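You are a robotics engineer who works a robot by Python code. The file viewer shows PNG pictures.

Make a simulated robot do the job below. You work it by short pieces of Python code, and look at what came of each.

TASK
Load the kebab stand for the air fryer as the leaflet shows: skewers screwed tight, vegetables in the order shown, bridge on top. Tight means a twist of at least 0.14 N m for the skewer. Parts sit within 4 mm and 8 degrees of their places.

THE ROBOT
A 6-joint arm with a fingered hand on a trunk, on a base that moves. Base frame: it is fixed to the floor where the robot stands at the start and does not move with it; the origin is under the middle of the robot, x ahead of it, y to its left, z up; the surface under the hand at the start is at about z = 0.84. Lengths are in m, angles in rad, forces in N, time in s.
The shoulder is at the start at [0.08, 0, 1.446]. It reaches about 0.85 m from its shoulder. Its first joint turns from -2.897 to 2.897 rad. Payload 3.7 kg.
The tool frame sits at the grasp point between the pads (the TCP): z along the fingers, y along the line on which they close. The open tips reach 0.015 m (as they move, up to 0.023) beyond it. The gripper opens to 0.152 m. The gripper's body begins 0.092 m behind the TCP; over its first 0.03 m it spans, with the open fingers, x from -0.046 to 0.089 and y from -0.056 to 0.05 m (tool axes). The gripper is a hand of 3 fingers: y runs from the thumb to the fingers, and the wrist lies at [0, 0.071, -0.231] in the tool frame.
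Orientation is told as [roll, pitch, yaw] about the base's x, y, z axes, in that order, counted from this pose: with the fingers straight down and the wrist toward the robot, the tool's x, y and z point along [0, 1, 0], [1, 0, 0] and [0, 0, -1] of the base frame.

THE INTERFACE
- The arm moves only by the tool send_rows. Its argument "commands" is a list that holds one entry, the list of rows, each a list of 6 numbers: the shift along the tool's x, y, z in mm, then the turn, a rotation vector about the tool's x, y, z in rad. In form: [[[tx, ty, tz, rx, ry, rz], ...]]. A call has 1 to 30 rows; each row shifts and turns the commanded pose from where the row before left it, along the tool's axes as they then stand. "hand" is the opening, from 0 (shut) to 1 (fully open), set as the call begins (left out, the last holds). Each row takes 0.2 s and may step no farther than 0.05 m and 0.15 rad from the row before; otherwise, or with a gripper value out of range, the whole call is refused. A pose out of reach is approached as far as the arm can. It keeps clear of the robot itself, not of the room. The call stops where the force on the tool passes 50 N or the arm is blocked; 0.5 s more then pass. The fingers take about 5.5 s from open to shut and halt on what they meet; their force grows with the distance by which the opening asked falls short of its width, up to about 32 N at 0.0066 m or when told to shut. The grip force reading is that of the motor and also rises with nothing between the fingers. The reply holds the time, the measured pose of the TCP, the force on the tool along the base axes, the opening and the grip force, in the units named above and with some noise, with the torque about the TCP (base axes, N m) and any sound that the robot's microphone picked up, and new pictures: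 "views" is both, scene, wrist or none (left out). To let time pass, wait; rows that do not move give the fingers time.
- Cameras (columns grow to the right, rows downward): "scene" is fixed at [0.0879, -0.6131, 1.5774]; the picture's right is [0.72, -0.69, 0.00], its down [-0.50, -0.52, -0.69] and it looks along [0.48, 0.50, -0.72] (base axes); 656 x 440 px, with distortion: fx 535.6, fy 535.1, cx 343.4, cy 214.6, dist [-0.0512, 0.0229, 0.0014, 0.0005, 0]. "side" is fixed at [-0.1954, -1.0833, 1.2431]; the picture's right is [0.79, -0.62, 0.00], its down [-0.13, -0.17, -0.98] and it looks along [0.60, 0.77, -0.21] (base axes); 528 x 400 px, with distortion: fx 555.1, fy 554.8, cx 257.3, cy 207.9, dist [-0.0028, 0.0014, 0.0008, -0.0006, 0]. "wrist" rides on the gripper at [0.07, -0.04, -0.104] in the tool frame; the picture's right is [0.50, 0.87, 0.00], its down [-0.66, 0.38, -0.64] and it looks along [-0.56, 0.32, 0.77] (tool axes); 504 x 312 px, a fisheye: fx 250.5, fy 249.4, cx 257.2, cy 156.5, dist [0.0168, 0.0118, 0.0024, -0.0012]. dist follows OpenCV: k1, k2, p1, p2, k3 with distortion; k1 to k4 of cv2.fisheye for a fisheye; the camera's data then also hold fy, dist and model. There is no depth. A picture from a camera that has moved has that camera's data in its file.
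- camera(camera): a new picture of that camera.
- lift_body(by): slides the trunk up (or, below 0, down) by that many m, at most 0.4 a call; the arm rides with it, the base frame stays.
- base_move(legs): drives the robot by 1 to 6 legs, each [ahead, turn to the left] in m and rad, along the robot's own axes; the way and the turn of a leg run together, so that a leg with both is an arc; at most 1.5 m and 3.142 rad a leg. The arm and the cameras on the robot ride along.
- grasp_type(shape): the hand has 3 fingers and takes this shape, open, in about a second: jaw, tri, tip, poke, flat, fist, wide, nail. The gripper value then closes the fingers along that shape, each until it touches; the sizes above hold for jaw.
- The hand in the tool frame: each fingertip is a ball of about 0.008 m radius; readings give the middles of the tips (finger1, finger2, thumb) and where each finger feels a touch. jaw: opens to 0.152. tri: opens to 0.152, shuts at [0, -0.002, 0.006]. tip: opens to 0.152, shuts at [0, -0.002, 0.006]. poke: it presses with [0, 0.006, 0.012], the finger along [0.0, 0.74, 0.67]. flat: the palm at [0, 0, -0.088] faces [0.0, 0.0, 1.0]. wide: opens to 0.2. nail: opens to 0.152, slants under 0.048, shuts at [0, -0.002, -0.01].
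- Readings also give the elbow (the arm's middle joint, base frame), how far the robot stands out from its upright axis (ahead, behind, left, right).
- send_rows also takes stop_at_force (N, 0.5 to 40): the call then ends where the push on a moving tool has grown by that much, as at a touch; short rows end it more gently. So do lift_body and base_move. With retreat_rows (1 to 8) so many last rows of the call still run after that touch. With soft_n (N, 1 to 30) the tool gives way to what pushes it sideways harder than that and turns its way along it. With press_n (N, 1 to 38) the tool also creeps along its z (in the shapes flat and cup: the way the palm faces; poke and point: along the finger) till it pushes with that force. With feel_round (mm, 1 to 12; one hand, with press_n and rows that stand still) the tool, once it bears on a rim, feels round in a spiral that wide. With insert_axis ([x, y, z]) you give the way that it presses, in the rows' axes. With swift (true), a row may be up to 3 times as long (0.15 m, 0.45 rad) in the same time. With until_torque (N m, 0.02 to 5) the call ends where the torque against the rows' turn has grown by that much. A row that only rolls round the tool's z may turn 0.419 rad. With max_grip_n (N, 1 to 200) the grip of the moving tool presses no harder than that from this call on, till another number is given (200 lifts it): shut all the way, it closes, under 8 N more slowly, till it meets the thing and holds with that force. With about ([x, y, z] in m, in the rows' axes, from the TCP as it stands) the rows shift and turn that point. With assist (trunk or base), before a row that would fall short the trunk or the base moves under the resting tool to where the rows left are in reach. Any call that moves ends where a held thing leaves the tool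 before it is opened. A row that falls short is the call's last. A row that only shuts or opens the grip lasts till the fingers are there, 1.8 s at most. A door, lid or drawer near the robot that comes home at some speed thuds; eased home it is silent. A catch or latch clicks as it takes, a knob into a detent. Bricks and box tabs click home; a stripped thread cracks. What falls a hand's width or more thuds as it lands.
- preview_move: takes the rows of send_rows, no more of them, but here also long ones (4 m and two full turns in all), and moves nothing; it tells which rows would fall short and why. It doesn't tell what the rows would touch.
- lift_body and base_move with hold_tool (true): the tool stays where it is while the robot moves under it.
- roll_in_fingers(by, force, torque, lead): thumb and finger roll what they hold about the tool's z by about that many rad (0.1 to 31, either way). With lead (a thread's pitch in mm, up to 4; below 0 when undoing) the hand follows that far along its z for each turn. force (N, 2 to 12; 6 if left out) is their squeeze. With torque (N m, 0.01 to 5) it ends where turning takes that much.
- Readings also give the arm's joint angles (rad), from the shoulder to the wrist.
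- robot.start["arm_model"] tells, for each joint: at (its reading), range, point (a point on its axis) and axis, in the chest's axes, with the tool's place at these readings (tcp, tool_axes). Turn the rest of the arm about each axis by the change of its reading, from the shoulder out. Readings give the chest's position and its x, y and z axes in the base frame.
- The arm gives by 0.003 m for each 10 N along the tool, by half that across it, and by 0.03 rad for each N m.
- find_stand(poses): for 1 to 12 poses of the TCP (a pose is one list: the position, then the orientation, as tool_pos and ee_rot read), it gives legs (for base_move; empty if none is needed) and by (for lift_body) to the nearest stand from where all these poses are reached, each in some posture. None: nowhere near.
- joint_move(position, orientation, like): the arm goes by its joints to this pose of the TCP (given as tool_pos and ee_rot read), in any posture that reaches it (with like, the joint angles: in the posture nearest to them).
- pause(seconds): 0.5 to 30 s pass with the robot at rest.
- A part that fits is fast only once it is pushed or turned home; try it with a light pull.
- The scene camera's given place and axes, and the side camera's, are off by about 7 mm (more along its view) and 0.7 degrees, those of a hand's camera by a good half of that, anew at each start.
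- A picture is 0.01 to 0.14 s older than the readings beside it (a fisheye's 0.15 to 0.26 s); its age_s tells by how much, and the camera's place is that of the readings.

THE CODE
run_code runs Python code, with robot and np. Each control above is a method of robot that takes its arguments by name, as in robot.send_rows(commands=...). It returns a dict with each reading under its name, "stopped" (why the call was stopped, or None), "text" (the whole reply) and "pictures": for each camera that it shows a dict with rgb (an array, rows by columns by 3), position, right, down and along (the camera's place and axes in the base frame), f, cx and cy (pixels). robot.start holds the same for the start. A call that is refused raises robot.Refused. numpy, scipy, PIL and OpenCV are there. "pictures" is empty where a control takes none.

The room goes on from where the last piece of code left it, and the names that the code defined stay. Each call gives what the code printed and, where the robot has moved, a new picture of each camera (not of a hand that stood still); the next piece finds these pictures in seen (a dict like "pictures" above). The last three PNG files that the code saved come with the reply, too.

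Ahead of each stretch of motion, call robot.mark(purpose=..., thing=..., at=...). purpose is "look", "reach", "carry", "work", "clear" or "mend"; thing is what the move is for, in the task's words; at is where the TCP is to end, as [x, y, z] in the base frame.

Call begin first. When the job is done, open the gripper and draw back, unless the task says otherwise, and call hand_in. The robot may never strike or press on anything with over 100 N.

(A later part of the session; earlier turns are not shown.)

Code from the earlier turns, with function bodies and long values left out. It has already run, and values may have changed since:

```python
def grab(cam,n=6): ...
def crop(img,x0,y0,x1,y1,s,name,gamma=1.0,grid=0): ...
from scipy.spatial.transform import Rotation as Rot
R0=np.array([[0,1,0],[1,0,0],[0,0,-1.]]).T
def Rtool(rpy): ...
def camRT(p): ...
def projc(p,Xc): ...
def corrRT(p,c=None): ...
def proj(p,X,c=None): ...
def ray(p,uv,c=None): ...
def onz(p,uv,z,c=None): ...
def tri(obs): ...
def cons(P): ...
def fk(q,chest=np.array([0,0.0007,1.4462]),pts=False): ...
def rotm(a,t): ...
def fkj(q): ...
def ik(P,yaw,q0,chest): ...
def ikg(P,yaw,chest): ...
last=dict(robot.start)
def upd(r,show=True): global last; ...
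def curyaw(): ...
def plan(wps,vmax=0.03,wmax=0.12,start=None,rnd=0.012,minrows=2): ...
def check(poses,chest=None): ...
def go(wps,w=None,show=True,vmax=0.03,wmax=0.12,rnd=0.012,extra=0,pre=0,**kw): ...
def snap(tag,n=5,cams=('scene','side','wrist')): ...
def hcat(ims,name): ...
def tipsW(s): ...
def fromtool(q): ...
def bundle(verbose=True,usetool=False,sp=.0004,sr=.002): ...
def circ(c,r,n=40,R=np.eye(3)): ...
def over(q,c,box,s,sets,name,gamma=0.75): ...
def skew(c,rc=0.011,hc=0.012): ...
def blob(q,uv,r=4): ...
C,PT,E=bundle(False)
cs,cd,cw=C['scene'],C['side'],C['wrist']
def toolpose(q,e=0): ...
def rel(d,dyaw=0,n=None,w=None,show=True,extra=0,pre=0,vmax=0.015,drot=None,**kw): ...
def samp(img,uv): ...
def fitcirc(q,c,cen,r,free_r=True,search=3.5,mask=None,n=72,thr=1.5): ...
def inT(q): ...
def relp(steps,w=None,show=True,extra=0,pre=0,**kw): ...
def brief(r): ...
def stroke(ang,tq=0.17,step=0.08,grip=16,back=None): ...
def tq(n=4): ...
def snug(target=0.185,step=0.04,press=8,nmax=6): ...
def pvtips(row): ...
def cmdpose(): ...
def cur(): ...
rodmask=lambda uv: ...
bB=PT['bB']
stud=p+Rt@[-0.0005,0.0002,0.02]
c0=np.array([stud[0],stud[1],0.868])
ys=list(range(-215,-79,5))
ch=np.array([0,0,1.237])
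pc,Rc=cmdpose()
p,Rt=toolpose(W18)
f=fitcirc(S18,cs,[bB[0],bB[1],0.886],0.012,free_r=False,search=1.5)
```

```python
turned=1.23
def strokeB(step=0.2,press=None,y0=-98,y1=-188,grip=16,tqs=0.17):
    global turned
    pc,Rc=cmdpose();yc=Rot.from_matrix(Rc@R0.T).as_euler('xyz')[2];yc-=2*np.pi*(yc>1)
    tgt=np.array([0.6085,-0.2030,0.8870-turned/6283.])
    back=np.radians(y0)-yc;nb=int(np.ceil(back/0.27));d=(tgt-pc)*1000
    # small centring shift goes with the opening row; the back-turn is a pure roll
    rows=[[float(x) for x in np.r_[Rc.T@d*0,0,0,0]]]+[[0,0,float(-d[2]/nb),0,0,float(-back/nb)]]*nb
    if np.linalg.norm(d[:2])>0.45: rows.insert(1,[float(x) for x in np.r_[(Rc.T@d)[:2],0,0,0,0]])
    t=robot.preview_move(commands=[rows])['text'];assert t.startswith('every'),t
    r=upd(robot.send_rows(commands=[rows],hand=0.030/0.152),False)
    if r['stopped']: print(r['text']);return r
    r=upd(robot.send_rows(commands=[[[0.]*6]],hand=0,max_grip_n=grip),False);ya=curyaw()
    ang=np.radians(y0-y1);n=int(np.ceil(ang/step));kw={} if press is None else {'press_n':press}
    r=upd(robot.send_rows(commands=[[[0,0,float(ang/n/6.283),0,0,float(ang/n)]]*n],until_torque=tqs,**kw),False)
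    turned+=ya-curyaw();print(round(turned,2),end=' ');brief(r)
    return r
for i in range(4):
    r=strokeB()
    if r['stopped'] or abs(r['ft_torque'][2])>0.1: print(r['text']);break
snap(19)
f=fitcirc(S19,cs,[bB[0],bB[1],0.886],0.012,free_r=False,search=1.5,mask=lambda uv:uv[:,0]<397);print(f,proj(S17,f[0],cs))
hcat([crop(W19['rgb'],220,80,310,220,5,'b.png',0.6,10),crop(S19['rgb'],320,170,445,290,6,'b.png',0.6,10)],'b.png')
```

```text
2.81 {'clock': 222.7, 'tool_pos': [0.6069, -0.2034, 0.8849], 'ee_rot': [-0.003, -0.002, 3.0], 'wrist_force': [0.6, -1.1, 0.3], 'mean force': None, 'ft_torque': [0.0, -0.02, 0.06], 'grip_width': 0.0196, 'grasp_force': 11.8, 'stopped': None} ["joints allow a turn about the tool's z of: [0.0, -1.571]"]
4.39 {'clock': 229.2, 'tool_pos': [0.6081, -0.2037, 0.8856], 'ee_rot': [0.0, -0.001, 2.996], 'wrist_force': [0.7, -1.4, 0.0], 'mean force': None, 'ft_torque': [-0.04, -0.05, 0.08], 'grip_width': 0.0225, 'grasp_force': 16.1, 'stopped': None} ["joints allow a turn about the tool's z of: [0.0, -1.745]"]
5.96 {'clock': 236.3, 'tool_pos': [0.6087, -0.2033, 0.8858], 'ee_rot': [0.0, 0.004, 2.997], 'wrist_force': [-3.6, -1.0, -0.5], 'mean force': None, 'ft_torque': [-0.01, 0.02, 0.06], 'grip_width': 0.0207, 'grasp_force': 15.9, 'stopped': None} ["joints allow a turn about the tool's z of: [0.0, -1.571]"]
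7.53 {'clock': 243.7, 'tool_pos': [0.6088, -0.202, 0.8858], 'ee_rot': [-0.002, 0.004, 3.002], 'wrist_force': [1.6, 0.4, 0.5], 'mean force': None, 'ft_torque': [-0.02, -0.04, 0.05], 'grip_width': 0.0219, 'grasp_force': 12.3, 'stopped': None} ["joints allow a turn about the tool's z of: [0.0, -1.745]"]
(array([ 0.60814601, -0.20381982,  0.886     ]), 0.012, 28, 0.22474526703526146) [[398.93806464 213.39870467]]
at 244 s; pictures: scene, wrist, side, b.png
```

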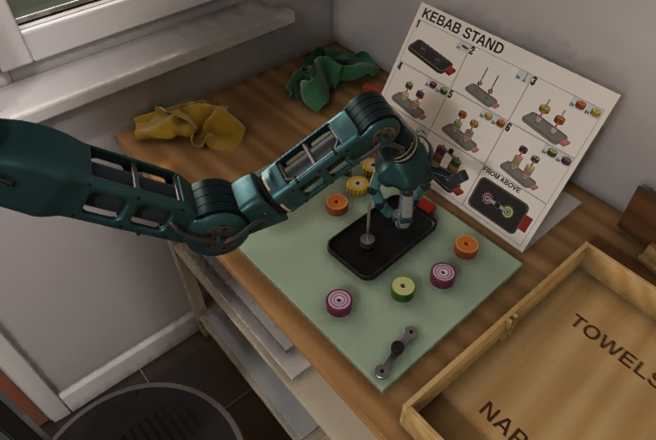

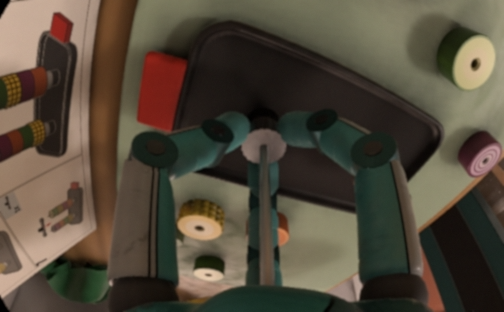

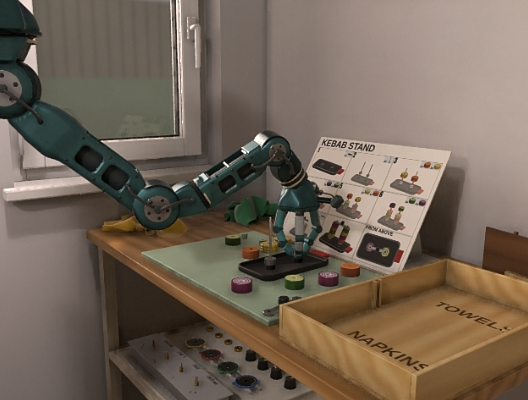

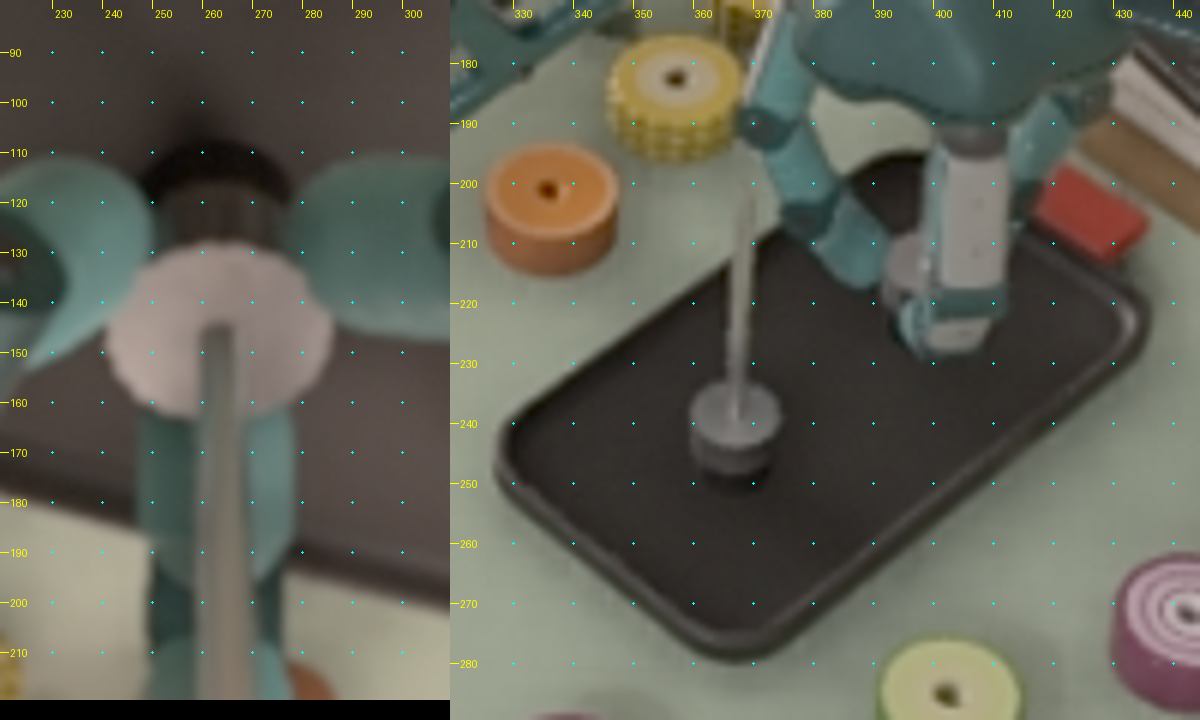

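```python
for i in range(9):
    r=strokeB()
    if r['stopped'] or abs(r['ft_torque'][2])>0.12: print(r['text']);break
snap(20)
f=fitcirc(S20,cs,[bB[0],bB[1],0.884],0.012,free_r=False,search=1.5,mask=lambda uv:uv[:,0]<397);print(f,proj(S17,f[0],cs))
hcat([crop(W20['rgb'],220,80,310,220,5,'b.png',0.6,10),crop(S20['rgb'],320,170,445,290,6,'b.png',0.6,10)],'b.png')
```

```text
9.11 {'clock': 249.3, 'tool_pos': [0.6104, -0.2027, 0.8868], 'ee_rot': [0.004, 0.005, 2.999], 'wrist_force': [1.0, 0.9, 0.3], 'mean force': None, 'ft_torque': [0.01, 0.01, 0.04], 'grip_width': 0.0216, 'grasp_force': 11.8, 'stopped': None} ["joints allow a turn about the tool's z of: [0.0, -1.571]"]
10.68 {'clock': 255.1, 'tool_pos': [0.607, -0.2041, 0.8862], 'ee_rot': [-0.004, 0.001, 3.003], 'wrist_force': [-0.6, 0.6, -0.6], 'mean force': None, 'ft_torque': [-0.01, -0.03, 0.01], 'grip_width': 0.0213, 'grasp_force': 15.9, 'stopped': None} ["joints allow a turn about the tool's z of: [0.0, -1.571]"]
12.25 {'clock': 261.1, 'tool_pos': [0.6091, -0.2023, 0.8855], 'ee_rot': [-0.003, 0.006, 2.998], 'wrist_force': [-0.3, 1.2, 0.5], 'mean force': None, 'ft_torque': [0.03, 0.03, 0.04], 'grip_width': 0.0197, 'grasp_force': 15.8, 'stopped': None} ["joints allow a turn about the tool's z of: [0.0, -1.571]"]
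13.83 {'clock': 266.6, 'tool_pos': [0.6096, -0.2036, 0.8855], 'ee_rot': [-0.002, 0.003, 2.996], 'wrist_force': [2.6, -0.3, -0.1], 'mean force': None, 'ft_torque': [0.0, -0.01, 0.02], 'grip_width': 0.0206, 'grasp_force': 16.3, 'stopped': None} ["joints allow a turn about the tool's z of: [0.0, -1.571]"]
15.41 {'clock': 272.2, 'tool_pos': [0.6092, -0.2027, 0.8863], 'ee_rot': [-0.004, 0.002, 2.996], 'wrist_force': [1.4, 0.5, -0.1], 'mean force': None, 'ft_torque': [-0.03, 0.03, 0.05], 'grip_width': 0.0195, 'grasp_force': 16.5, 'stopped': None} ["joints allow a turn about the tool's z of: [0.0, -1.745]"]
16.97 {'clock': 278.0, 'tool_pos': [0.6074, -0.203, 0.8852], 'ee_rot': [0.002, 0.007, 3.002], 'wrist_force': [-2.9, -1.2, -0.4], 'mean force': None, 'ft_torque': [0.01, 0.05, -0.02], 'grip_width': 0.0233, 'grasp_force': 15.7, 'stopped': None} ["joints allow a turn about the tool's z of: [0.0, -1.571]"]
18.55 {'clock': 285.1, 'tool_pos': [0.6096, -0.2027, 0.8831], 'ee_rot': [-0.001, 0.004, 2.997], 'wrist_force': [-1.4, 0.4, -1.3], 'mean force': None, 'ft_torque': [0.0, 0.04, 0.04], 'grip_width': 0.0217, 'grasp_force': 16.3, 'stopped': None} ["joints allow a turn about the tool's z of: [0.0, -1.571]"]
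20.12 {'clock': 290.7, 'tool_pos': [0.6096, -0.2032, 0.8835], 'ee_rot': [-0.005, 0.005, 2.996], 'wrist_force': [2.3, 1.4, -0.2], 'mean force': None, 'ft_torque': [0.05, -0.06, 0.01], 'grip_width': 0.0219, 'grasp_force': 14.5, 'stopped': None} ["joints allow a turn about the tool's z of: [0.0, -1.571]"]
21.7 {'clock': 296.2, 'tool_pos': [0.6096, -0.2024, 0.8827], 'ee_rot': [-0.006, 0.004, 3.0], 'wrist_force': [3.3, 0.7, -0.2], 'mean force': None, 'ft_torque': [-0.03, -0.01, 0.06], 'grip_width': 0.0189, 'grasp_force': 16.3, 'stopped': None} ["joints allow a turn about the tool's z of: [0.0, -1.571]"]
(array([ 0.60792892, -0.2047316 ,  0.884     ]), 0.012, 28, 0.2309990303835341) [[399.15619035 214.51492303]]
at 296 s; pictures: scene, wrist, side, b.png
```

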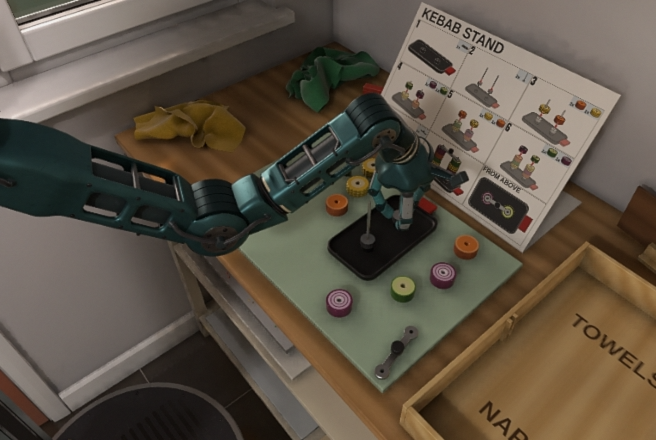

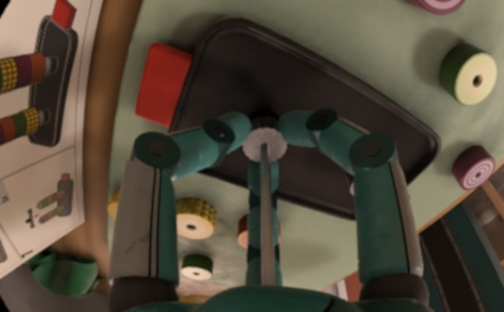

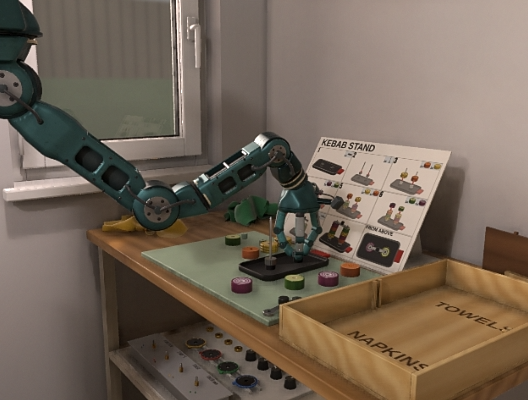

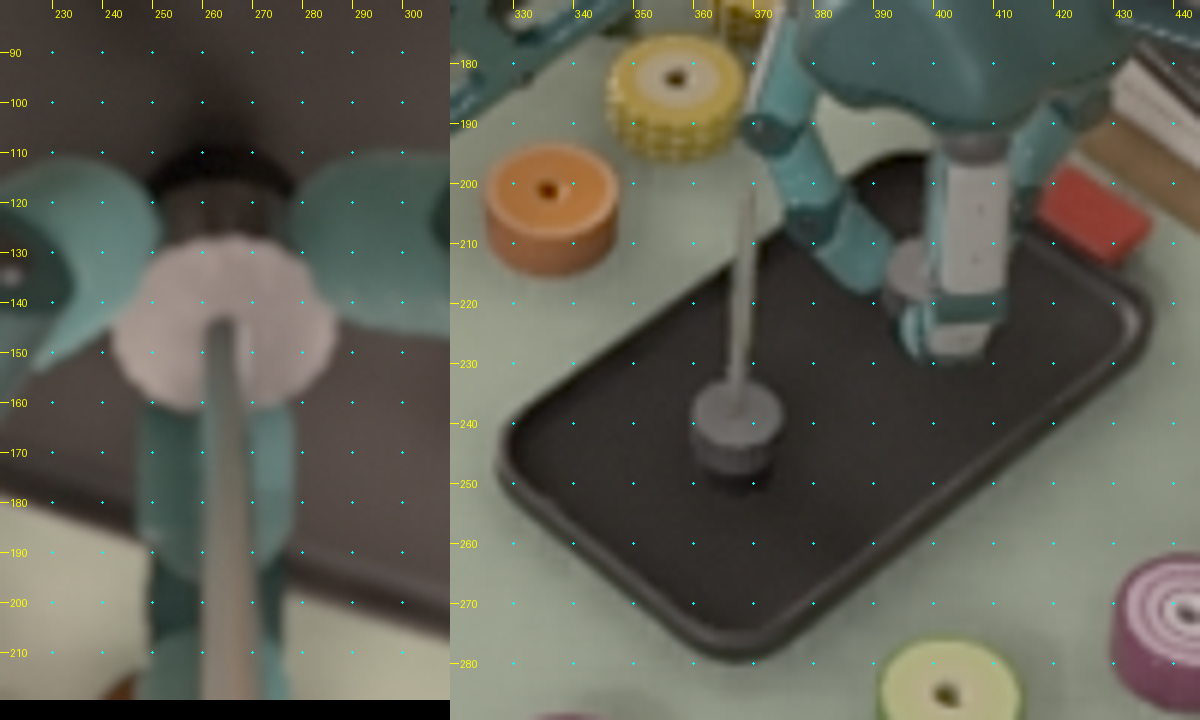

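```python
for i in range(4):
    r=strokeB(step=0.08,tqs=0.14)
    if r['stopped'] or abs(r['ft_torque'][2])>0.11: print(r['text']);break
snap(21)
f=fitcirc(S21,cs,[bB[0],bB[1],0.883],0.012,free_r=False,search=1.5,mask=lambda uv:uv[:,0]<397);print(f,proj(S17,f[0],cs))
hcat([crop(W21['rgb'],220,80,310,220,5,'b.png',0.6,10),crop(S21['rgb'],320,170,445,290,6,'b.png',0.6,10)],'b.png')
```

```text
23.26 {'clock': 304.4, 'tool_pos': [0.6093, -0.2028, 0.8831], 'ee_rot': [-0.002, 0.001, 3.005], 'wrist_force': [-0.1, 0.9, 1.2], 'mean force': None, 'ft_torque': [-0.02, 0.03, 0.01], 'grip_width': 0.0217, 'grasp_force': 11.4, 'stopped': None} ["joints allow a turn about the tool's z of: [0.0, -1.571]"]
24.83 {'clock': 313.7, 'tool_pos': [0.6098, -0.2031, 0.8834], 'ee_rot': [-0.004, 0.003, 2.999], 'wrist_force': [-0.3, -0.3, -0.3], 'mean force': None, 'ft_torque': [-0.01, -0.02, 0.01], 'grip_width': 0.022, 'grasp_force': 11.0, 'stopped': None} ["joints allow a turn about the tool's z of: [0.0, -1.571]"]
25.94 {'clock': 321.9, 'tool_pos': [0.6084, -0.202, 0.8819], 'ee_rot': [0.001, -0.001, -2.818], 'wrist_force': [0.5, -0.3, 0.3], 'mean force': None, 'ft_torque': [-0.03, -0.01, 0.04], 'grip_width': 0.0211, 'grasp_force': 16.3, 'stopped': 'stopped in row 15: the torque grew by the amount asked; the commanded pose is now the measured one'} ["joints allow a turn about the tool's z of: [0.524, -1.222]"]
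clock: 321.9
tool_pos: [0.6084, -0.202, 0.8819]
ee_rot: [0.001, -0.001, -2.818]
wrist_force: [0.5, -0.3, 0.3]
ft_torque: [-0.03, -0.01, 0.04]
grip_width: 0.0211
grasp_force: 16.3
shape: tip
fingertips: [[0.0162, 0.0098, 0.0056], [-0.0147, 0.0079, 0.0055], [-0.0003, -0.0166, 0.0051]]
touch: [[0.0117, 0.0064, 0.0058], [-0.0091, 0.0057, 0.0059], [0.0013, -0.0126, 0.0046]]
joint angles: [0.456, 0.782, 0.0, 1.274, 0.469, -1.524, 2.47]
elbow: [0.3181, -0.117, 1.0236]
joints allow a turn about the tool's z of: [0.524, -1.222]
trunk travel left (down, up): [-0.599, 0.241]
robot x, y, heading: [-0.0018, 0.0008, 0.003]
stands out: [0.694, 0.268, 0.304, 0.304]
chest position: [0.0002, -0.0011, 1.2387]
chest axes: [[1.0, -0.0001, -0.0005], [0.0001, 1.0, 0.0004], [0.0005, -0.0004, 1.0]]
stopped in row 15: the torque grew by the amount asked; the commanded pose is now the measured one
(array([ 0.60793745, -0.2055794 ,  0.883     ]), 0.012, 28, 0.2375423335149266) [[399.47498458 215.15616251]]
at 322 s; pictures: scene, wrist, side, b.png
```

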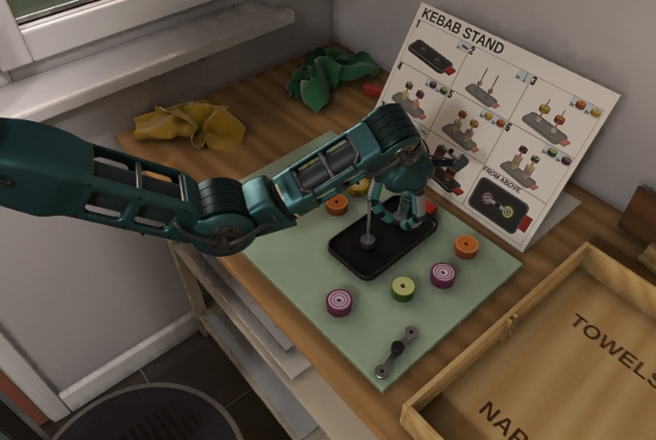

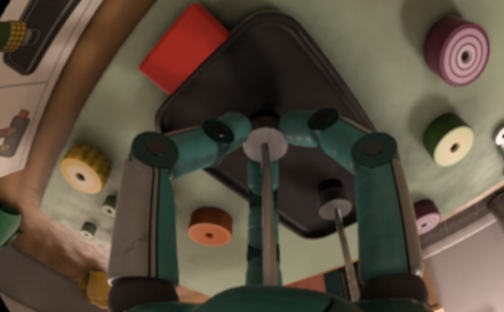

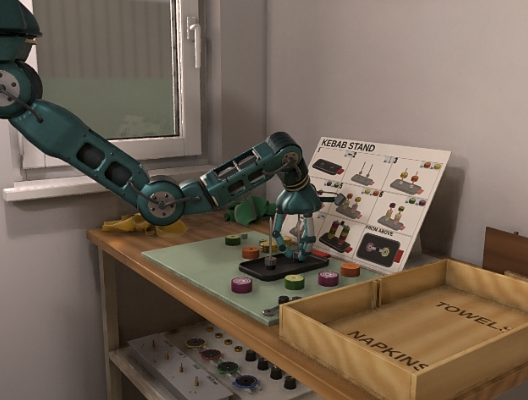

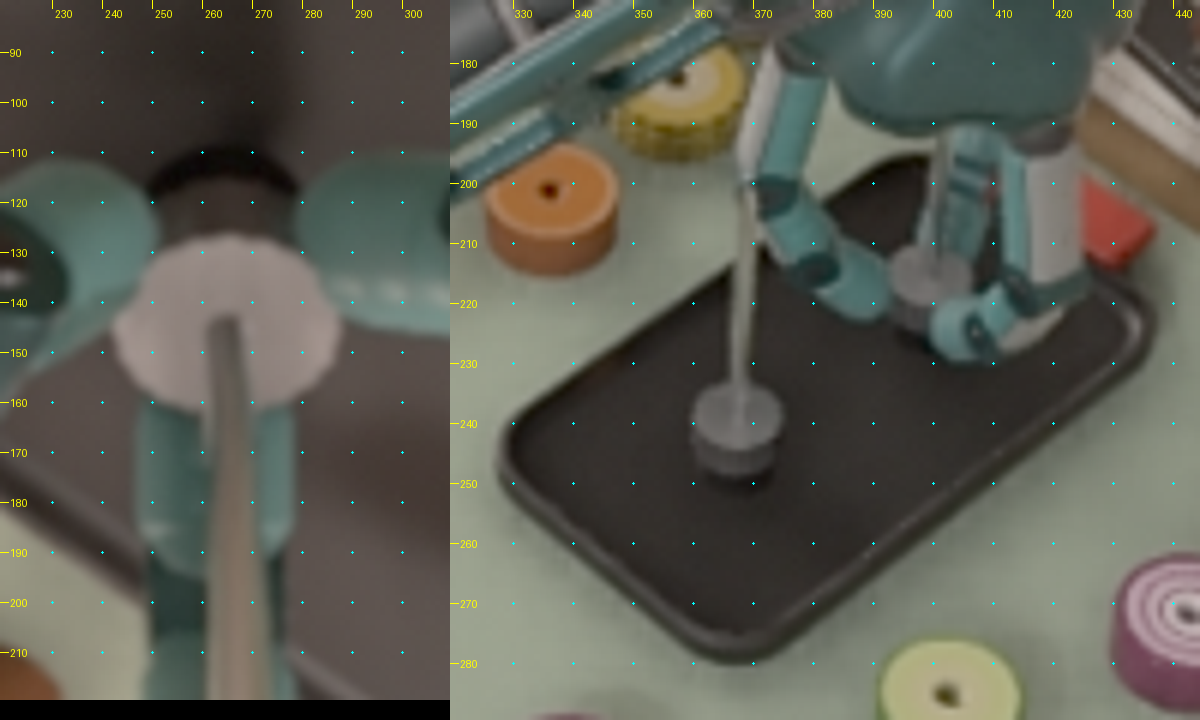

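```python
snug(target=0.18,step=0.05,nmax=5)
tq(2)
snap(22)
hcat([crop(W22['rgb'],220,80,310,220,5,'b.png',0.6,10),crop(S22['rgb'],320,170,445,290,6,'b.png',0.6,10)],'b.png')
```

```text
{'clock': 323.8, 'tool_pos': [0.6099, -0.2032, 0.8805], 'ee_rot': [0.003, 0.004, -2.86], 'wrist_force': [1.3, 0.7, 7.1], 'mean force': [-0.13, -0.08, 7.86], 'ft_torque': [-0.05, 0.03, 0.2], 'grip_width': 0.0217, 'grasp_force': 24.7, 'stopped': None} ["joints allow a turn about the tool's z of: [0.349, -1.222]"]
torque [0.17 0.19] [-0.035  0.005  0.18 ] [1.51, 0.13, 7.48] 25.0
at 325 s; pictures: scene, wrist, side, b.png
```

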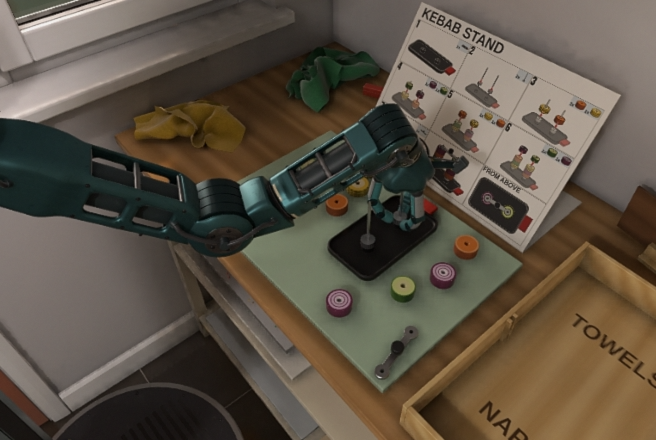

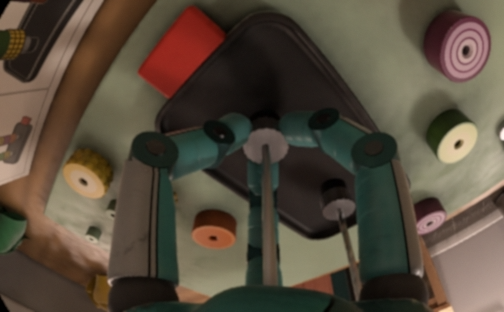

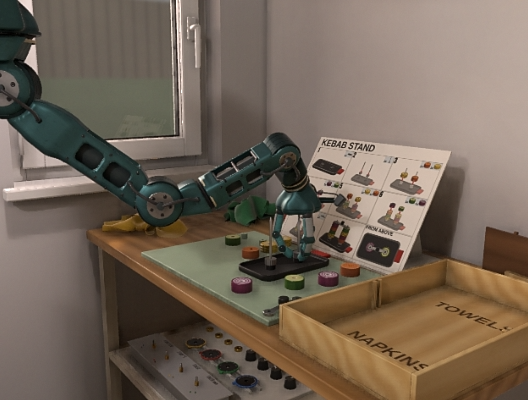

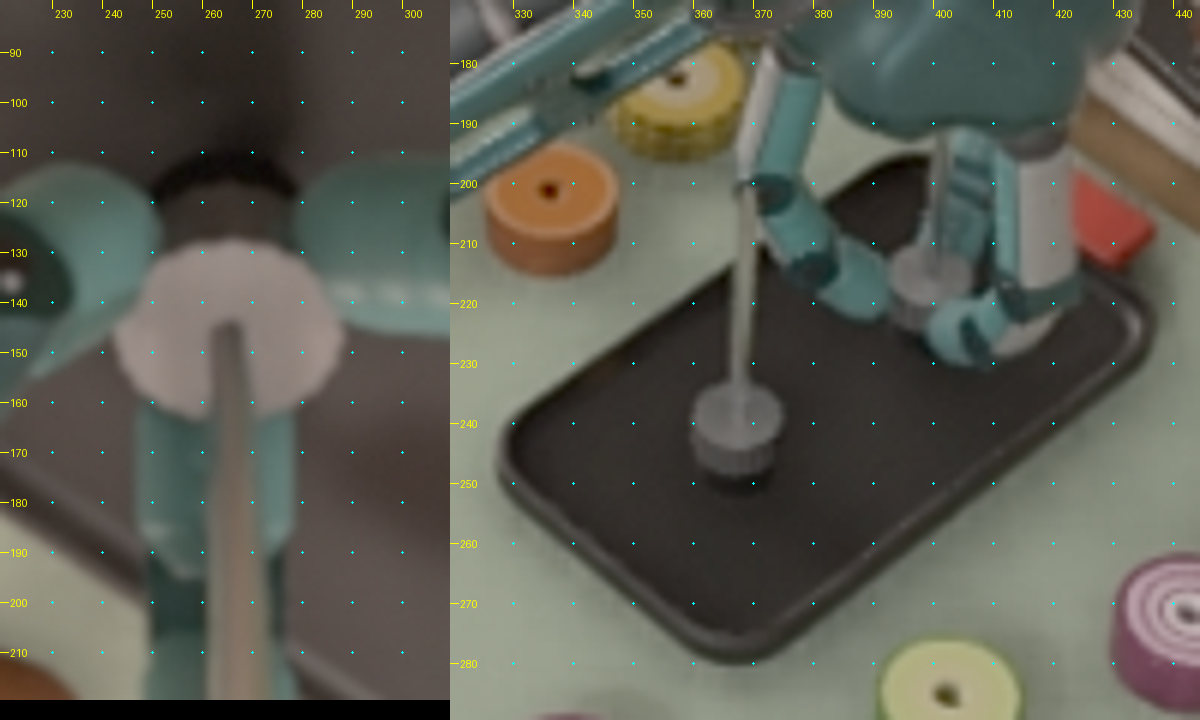

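```python
A=np.array([0.5285,-0.2045]);B=np.array([0.609,-0.2040])
def fl(v): return [float(x) for x in v]
robot.mark(purpose='clear',thing='second skewer',at=fl([*B,1.002]))
brief(upd(robot.send_rows(commands=[[[0.]*6]],hand=0.034/0.152),False))
o=PT['o2'];u=(o[:2]-B)/np.linalg.norm(o[:2]-B)
robot.mark(purpose='reach',thing='carrot slice',at=fl([*o[:2],0.870]))
go([(*B,1.004,-168),(*(B+u*0.075),0.999,-182),(*o[:2],0.935,-191),(*o[:2],0.895,-192)],w=0.052,vmax=0.028,rnd=0.009)
snap(23)
p,Rt=toolpose(W23);print(p,Rot.from_matrix(Rt@R0.T).as_euler('xyz'),cmdpose()[0])
f=fitcirc(W23,cw,o,0.0195);print(f,o)
over(W23,cw,(190,70,340,200),6,[circ(f[0],f[1]),[np.r_[p[:2],o[2]]],circ(f[0]-[0,0,0.018],f[1])],'a.png')
hcat([crop(S23['rgb'],345,165,425,260,8,'b.png',0.6,10),crop(D23['rgb'],250,200,310,275,10,'b.png',0.6,10)],'b.png')
```

```text
{'clock': 326.8, 'tool_pos': [0.61, -0.2035, 0.8808], 'ee_rot': [0.002, 0.003, -2.853], 'wrist_force': [0.3, 0.5, 0.4], 'mean force': [-0.25, 0.25, 0.41], 'ft_torque': [0.02, 0.01, 0.01], 'grip_width': 0.035, 'grasp_force': 0.0, 'stopped': None} ["joints allow a turn about the tool's z of: [0.349, -1.222]"]
clock: 330.2
tool_pos: [0.652, -0.3197, 0.8956]
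ee_rot: [0.003, 0.002, 2.936]
wrist_force: [0.0, 0.0, 0.6]
ft_torque: [0.01, -0.02, 0.04]
grip_width: 0.0525
grasp_force: 0.1
fingertips: [[0.03, 0.0171, 0.0066], [-0.0296, 0.0173, 0.0054], [0.0001, -0.0341, 0.0064]]
joint angles: [0.545, 1.133, 0.0, 0.571, 0.248, -1.044, 2.749]
joints allow a turn about the tool's z of: [0.175, -0.175]
chest position: [-0.001, -0.0001, 1.2392]
[ 0.6536882  -0.31989774  0.89440502] [0.00328852 0.00166189 2.93708542] [ 0.65187726 -0.32135462  0.89455004]
(array([ 0.65267283, -0.32175583,  0.87028383]), np.float64(0.019936390310676844), 72, 0.13972390593860468) [ 0.65123992 -0.32167373  0.87028383]
at 330 s; pictures: scene, wrist, side, a.png, b.png
```

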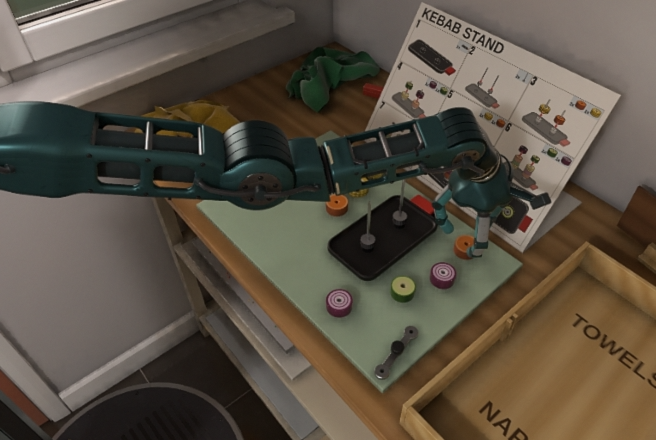

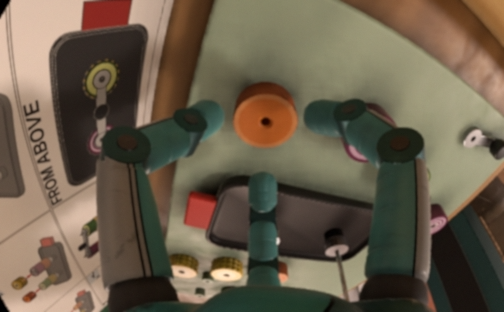

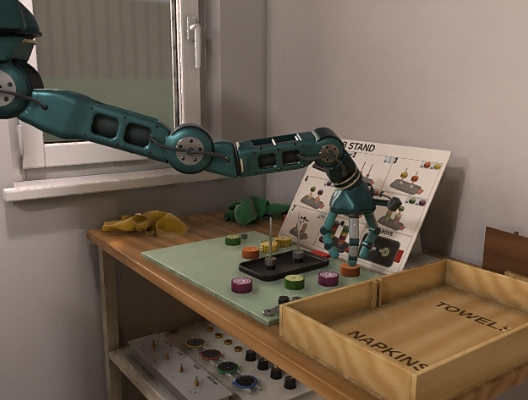

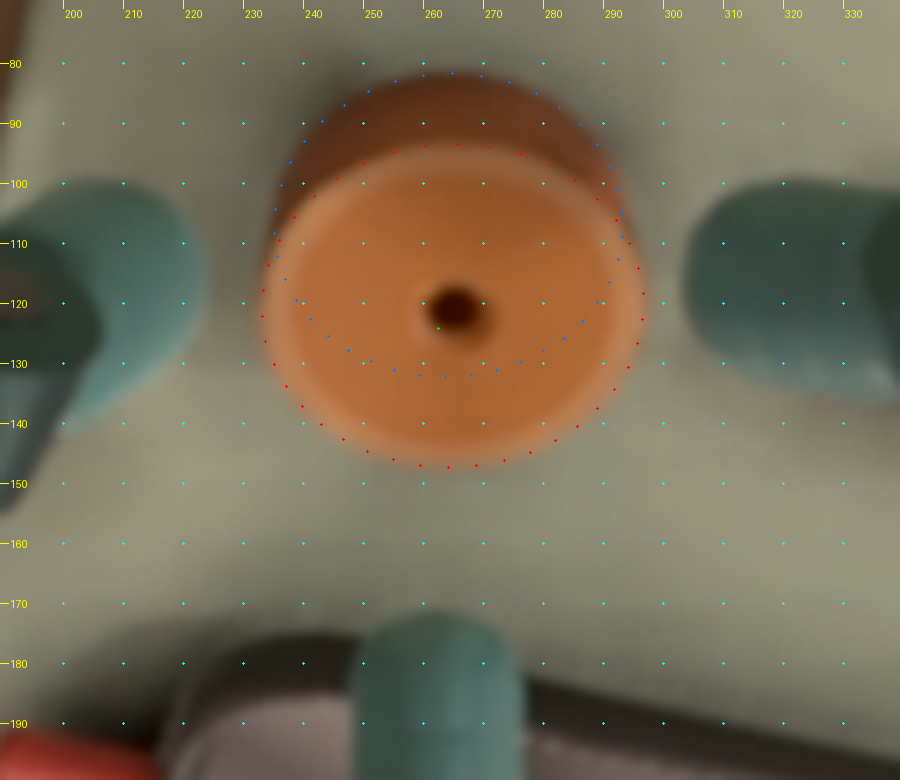

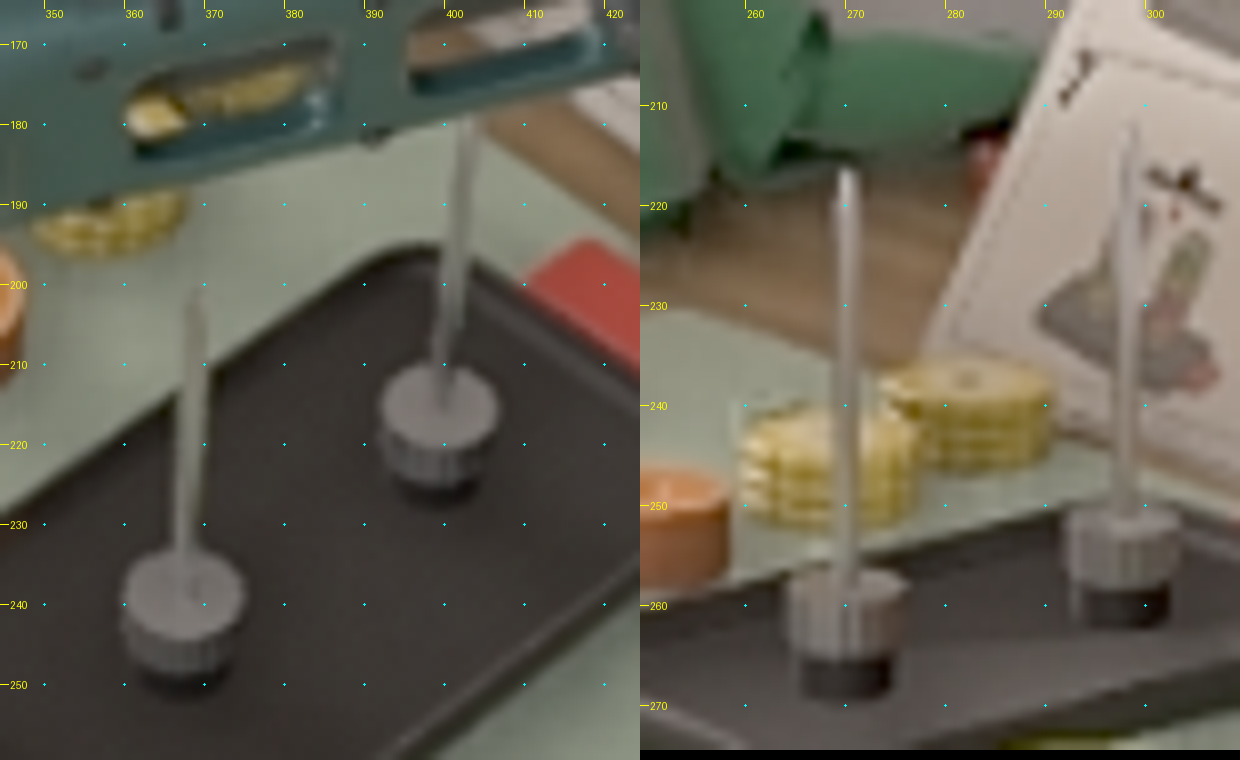

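```python
for nm,X in (('A',A),('B',B)):
    print(nm,fitcirc(S23,cs,[*X,0.882],0.012,free_r=False,search=1.5))
print(tri([(S23,(368.8,200.6),cs),(D23,(270.3,216.0),cd)]),tri([(S23,(367.3,238.6),cs),(D23,(270.2,257.6),cd)]),tri([(S23,(399.5,215.2),cs),(D23,(297.8,251.0),cd)]))
d=f[0]-p;d[2]=0.8695-p[2];print(d)
brief(rel(d,n=4,stop_at_force=5,show=False))
upd(robot.send_rows(commands=[[[0.]*6]],hand=0,max_grip_n=12))
assert 0.033<last['grip_width']<0.044
robot.mark(purpose='carry',thing='carrot slice',at=fl([*B,0.900]))
upd(robot.lift_body(by=0.11))
snap(24)
ft=fitcirc(inT(W24),cw,[0,0,-0.0005],0.02);print(ft)
hcat([over(inT(W24),cw,(190,70,340,200),6,[circ(ft[0],ft[1]),circ(ft[0]+[0,0,0.018],ft[1])],'a.png'),crop(D24['rgb'],320,190,380,250,10,'b.png',0.6,10)],'a.png')
```

```text
A (array([ 0.52893311, -0.20468399,  0.882     ]), 0.012, 72, 0.22541098738344484)
B (array([ 0.60832628, -0.20524263,  0.882     ]), 0.012, 71, 0.2622790492469122)
[ 0.52938481 -0.20399484  0.97277685] [ 0.52980932 -0.20395835  0.88116032] [ 0.60924305 -0.20459387  0.88116548]
[-0.00101537 -0.0018581  -0.02490502]
{'clock': 331.6, 'tool_pos': [0.6508, -0.3217, 0.8691], 'ee_rot': [0.003, 0.002, 2.936], 'wrist_force': [0.5, -0.1, -0.1], 'mean force': None, 'ft_torque': [0.01, 0.0, 0.0], 'grip_width': 0.0525, 'grasp_force': 0.0, 'stopped': None} ["joints allow a turn about the tool's z of: [0.175, 0.0]"]
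clock: 333.1
tool_pos: [0.6509, -0.3219, 0.8694]
ee_rot: [0.003, 0.002, 2.936]
wrist_force: [0.0, 0.8, 1.0]
mean force: [0.02, -0.21, 0.08]
ft_torque: [0.01, 0.04, 0.03]
grip_width: 0.0361
grasp_force: 12.1
fingertips: [[0.0224, 0.0129, 0.0052], [-0.0208, 0.012, 0.0062], [0.0001, -0.0256, 0.0058]]
touch: [[0.0186, 0.0106, 0.0055], [-0.0163, 0.0088, 0.0057], [0.0008, -0.0207, 0.0066]]
joint angles: [0.55, 1.143, 0.0, 0.452, 0.269, -0.941, 2.71]
joints allow a turn about the tool's z of: [0.175, 0.0]
chest position: [-0.001, -0.0001, 1.2392]
clock: 334.9
tool_pos: [0.6508, -0.3233, 0.9796]
ee_rot: [0.003, 0.002, 2.936]
wrist_force: [0.9, -0.1, -0.7]
ft_torque: [-0.01, 0.0, -0.01]
grip_width: 0.0365
grasp_force: 11.9
fingertips: [[0.0224, 0.0129, 0.0052], [-0.0208, 0.012, 0.0062], [0.0001, -0.0256, 0.0058]]
touch: [[0.0189, 0.0102, 0.0047], [-0.0169, 0.0093, 0.0058], [0.0017, -0.0201, 0.006]]
joint angles: [0.55, 1.148, 0.0, 0.44, 0.271, -0.934, 2.707]
chest position: [0.0005, -0.0006, 1.3489]
(array([-0.00061753,  0.00133628, -0.0005    ]), np.float64(0.020397721342292525), 72, 0.1360463046563074)
at 335 s; pictures: scene, wrist, side, b.png, a.png
```

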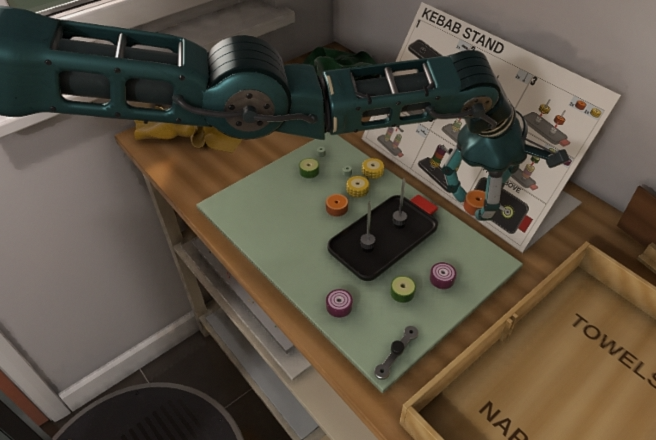

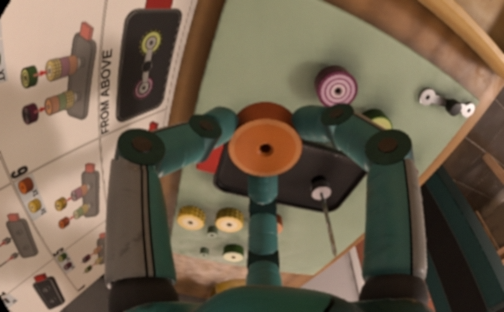

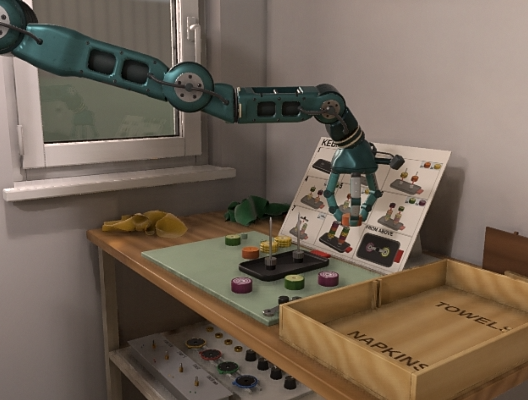

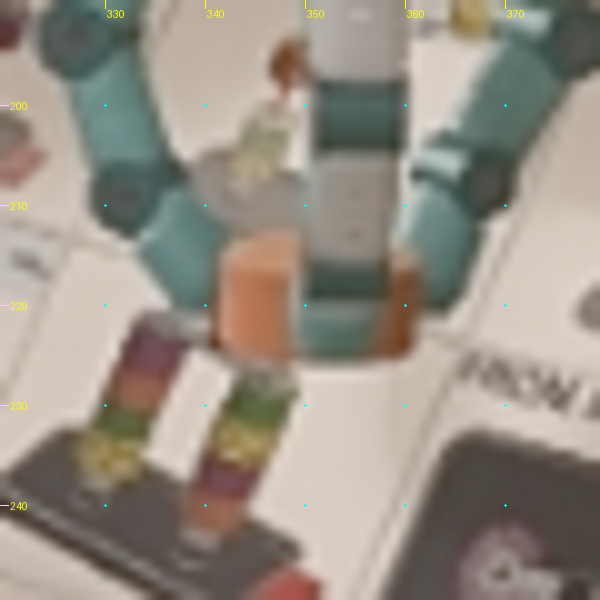

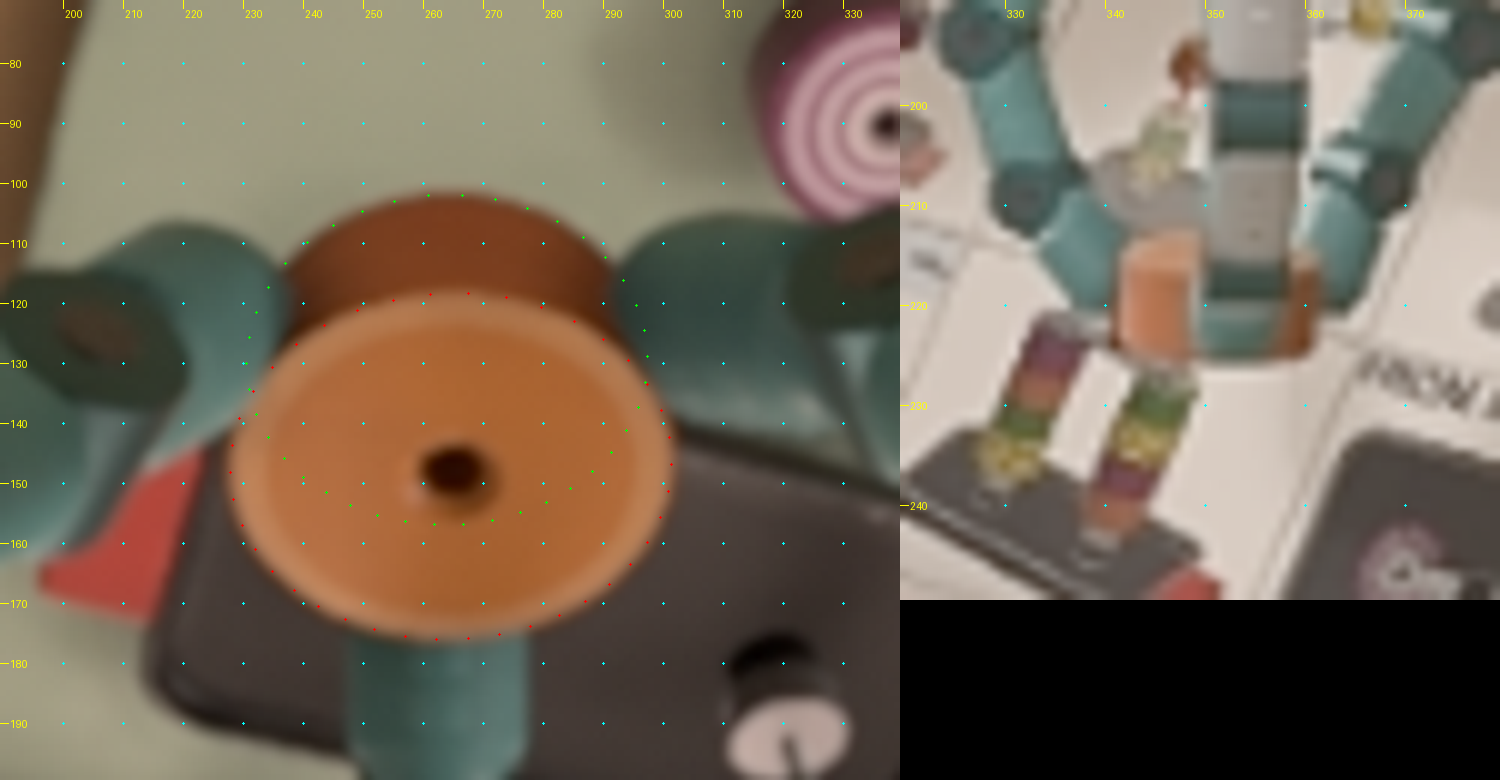

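```python
A=np.array([0.5292,-0.2044]);B=np.array([0.6089,-0.2049])
def heldoff(ft,yaw): return (Rtool([0,0,np.radians(yaw)])@np.r_[ft[0][:2],0])[:2]
t=B-heldoff(ft,-150)
go([(0.635,-0.28,1.010,-178),(*t,1.012,-150),(*t,1.001,-150)],vmax=0.025,rnd=0.008)
snap(25)
def align(tag,base,zb,rb,ft,hh=0.018,box=None):
    W,S,D=[globals()[c+str(tag)] for c in 'WSD']
    p,Rt=toolpose(W);ft=fitcirc(inT(W),cw,ft[0],ft[1])
    hole=p+Rt@(ft[0]+[0,0,hh])
    fb=fitcirc(W,cw,[*base,zb],rb,mask=lambda uv:rodmask(uv)&(uv[:,1]<99+((uv[:,0]-263)/9)**2),search=3)
    print('tool',p.round(4),Rot.from_matrix(Rt@R0.T).as_euler('xyz').round(3),'held',ft,'\nbase',fb,'\nhole',hole.round(4),'offset mm',((fb[0]-hole)[:2]*1000).round(2))
    ax=[np.r_[hole[:2],z] for z in np.linspace(zb,hole[2],14)]
    top=p+Rt@ft[0]
    sets=[ax,circ(fb[0],fb[1]),circ(top,ft[1]),circ(hole,ft[1])]
    us,vs=proj(S,hole,cs)[0].astype(int);ud,vd=proj(D,hole,cd)[0].astype(int)
    hcat([over(W,cw,(220,40,305,185),6,sets,'a.png'),over(S,cs,(us-22,vs-25,us+22,vs+50),11,sets[:1],'a.png'),over(D,cd,(ud-18,vd-20,ud+18,vd+55),11,sets[:1],'a.png')],'a.png')
    return (fb[0]-hole)[:2],p,fb,ft
off,p,fb,ft=align(25,B,0.8818,0.012,ft)
```

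```text
clock: 337.2
tool_pos: [0.6103, -0.2036, 1.0024]
ee_rot: [-0.004, 0.0, -2.619]
wrist_force: [0.1, 0.2, -0.3]
ft_torque: [-0.01, -0.04, 0.01]
grip_width: 0.0365
grasp_force: 11.8
fingertips: [[0.0224, 0.0129, 0.0052], [-0.0208, 0.012, 0.0062], [0.0001, -0.0256, 0.0058]]
touch: [[0.0188, 0.0096, 0.005], [-0.0174, 0.0104, 0.0065], [0.0004, -0.0183, 0.0058]]
joint angles: [0.473, 0.836, 0.0, 1.201, 0.574, -1.604, 2.293]
joints allow a turn about the tool's z of: [0.698, -0.873]
chest position: [0.0003, -0.0005, 1.3489]
tool [ 0.6103 -0.2036  1.0015] [-0.003  0.003 -2.618] held (array([-0.00056543,  0.00125894, -0.0005    ]), np.float64(0.020306647375413003), 72, 0.23192595922633982) 
base (array([ 0.60938673, -0.20347753,  0.8818    ]), np.float64(0.012459010289239077), 56, 0.08211734721339767) 
hole [ 0.609  -0.2037  0.984 ] offset mm [0.43 0.23]
at 337 s; pictures: scene, wrist, side, a.png
```

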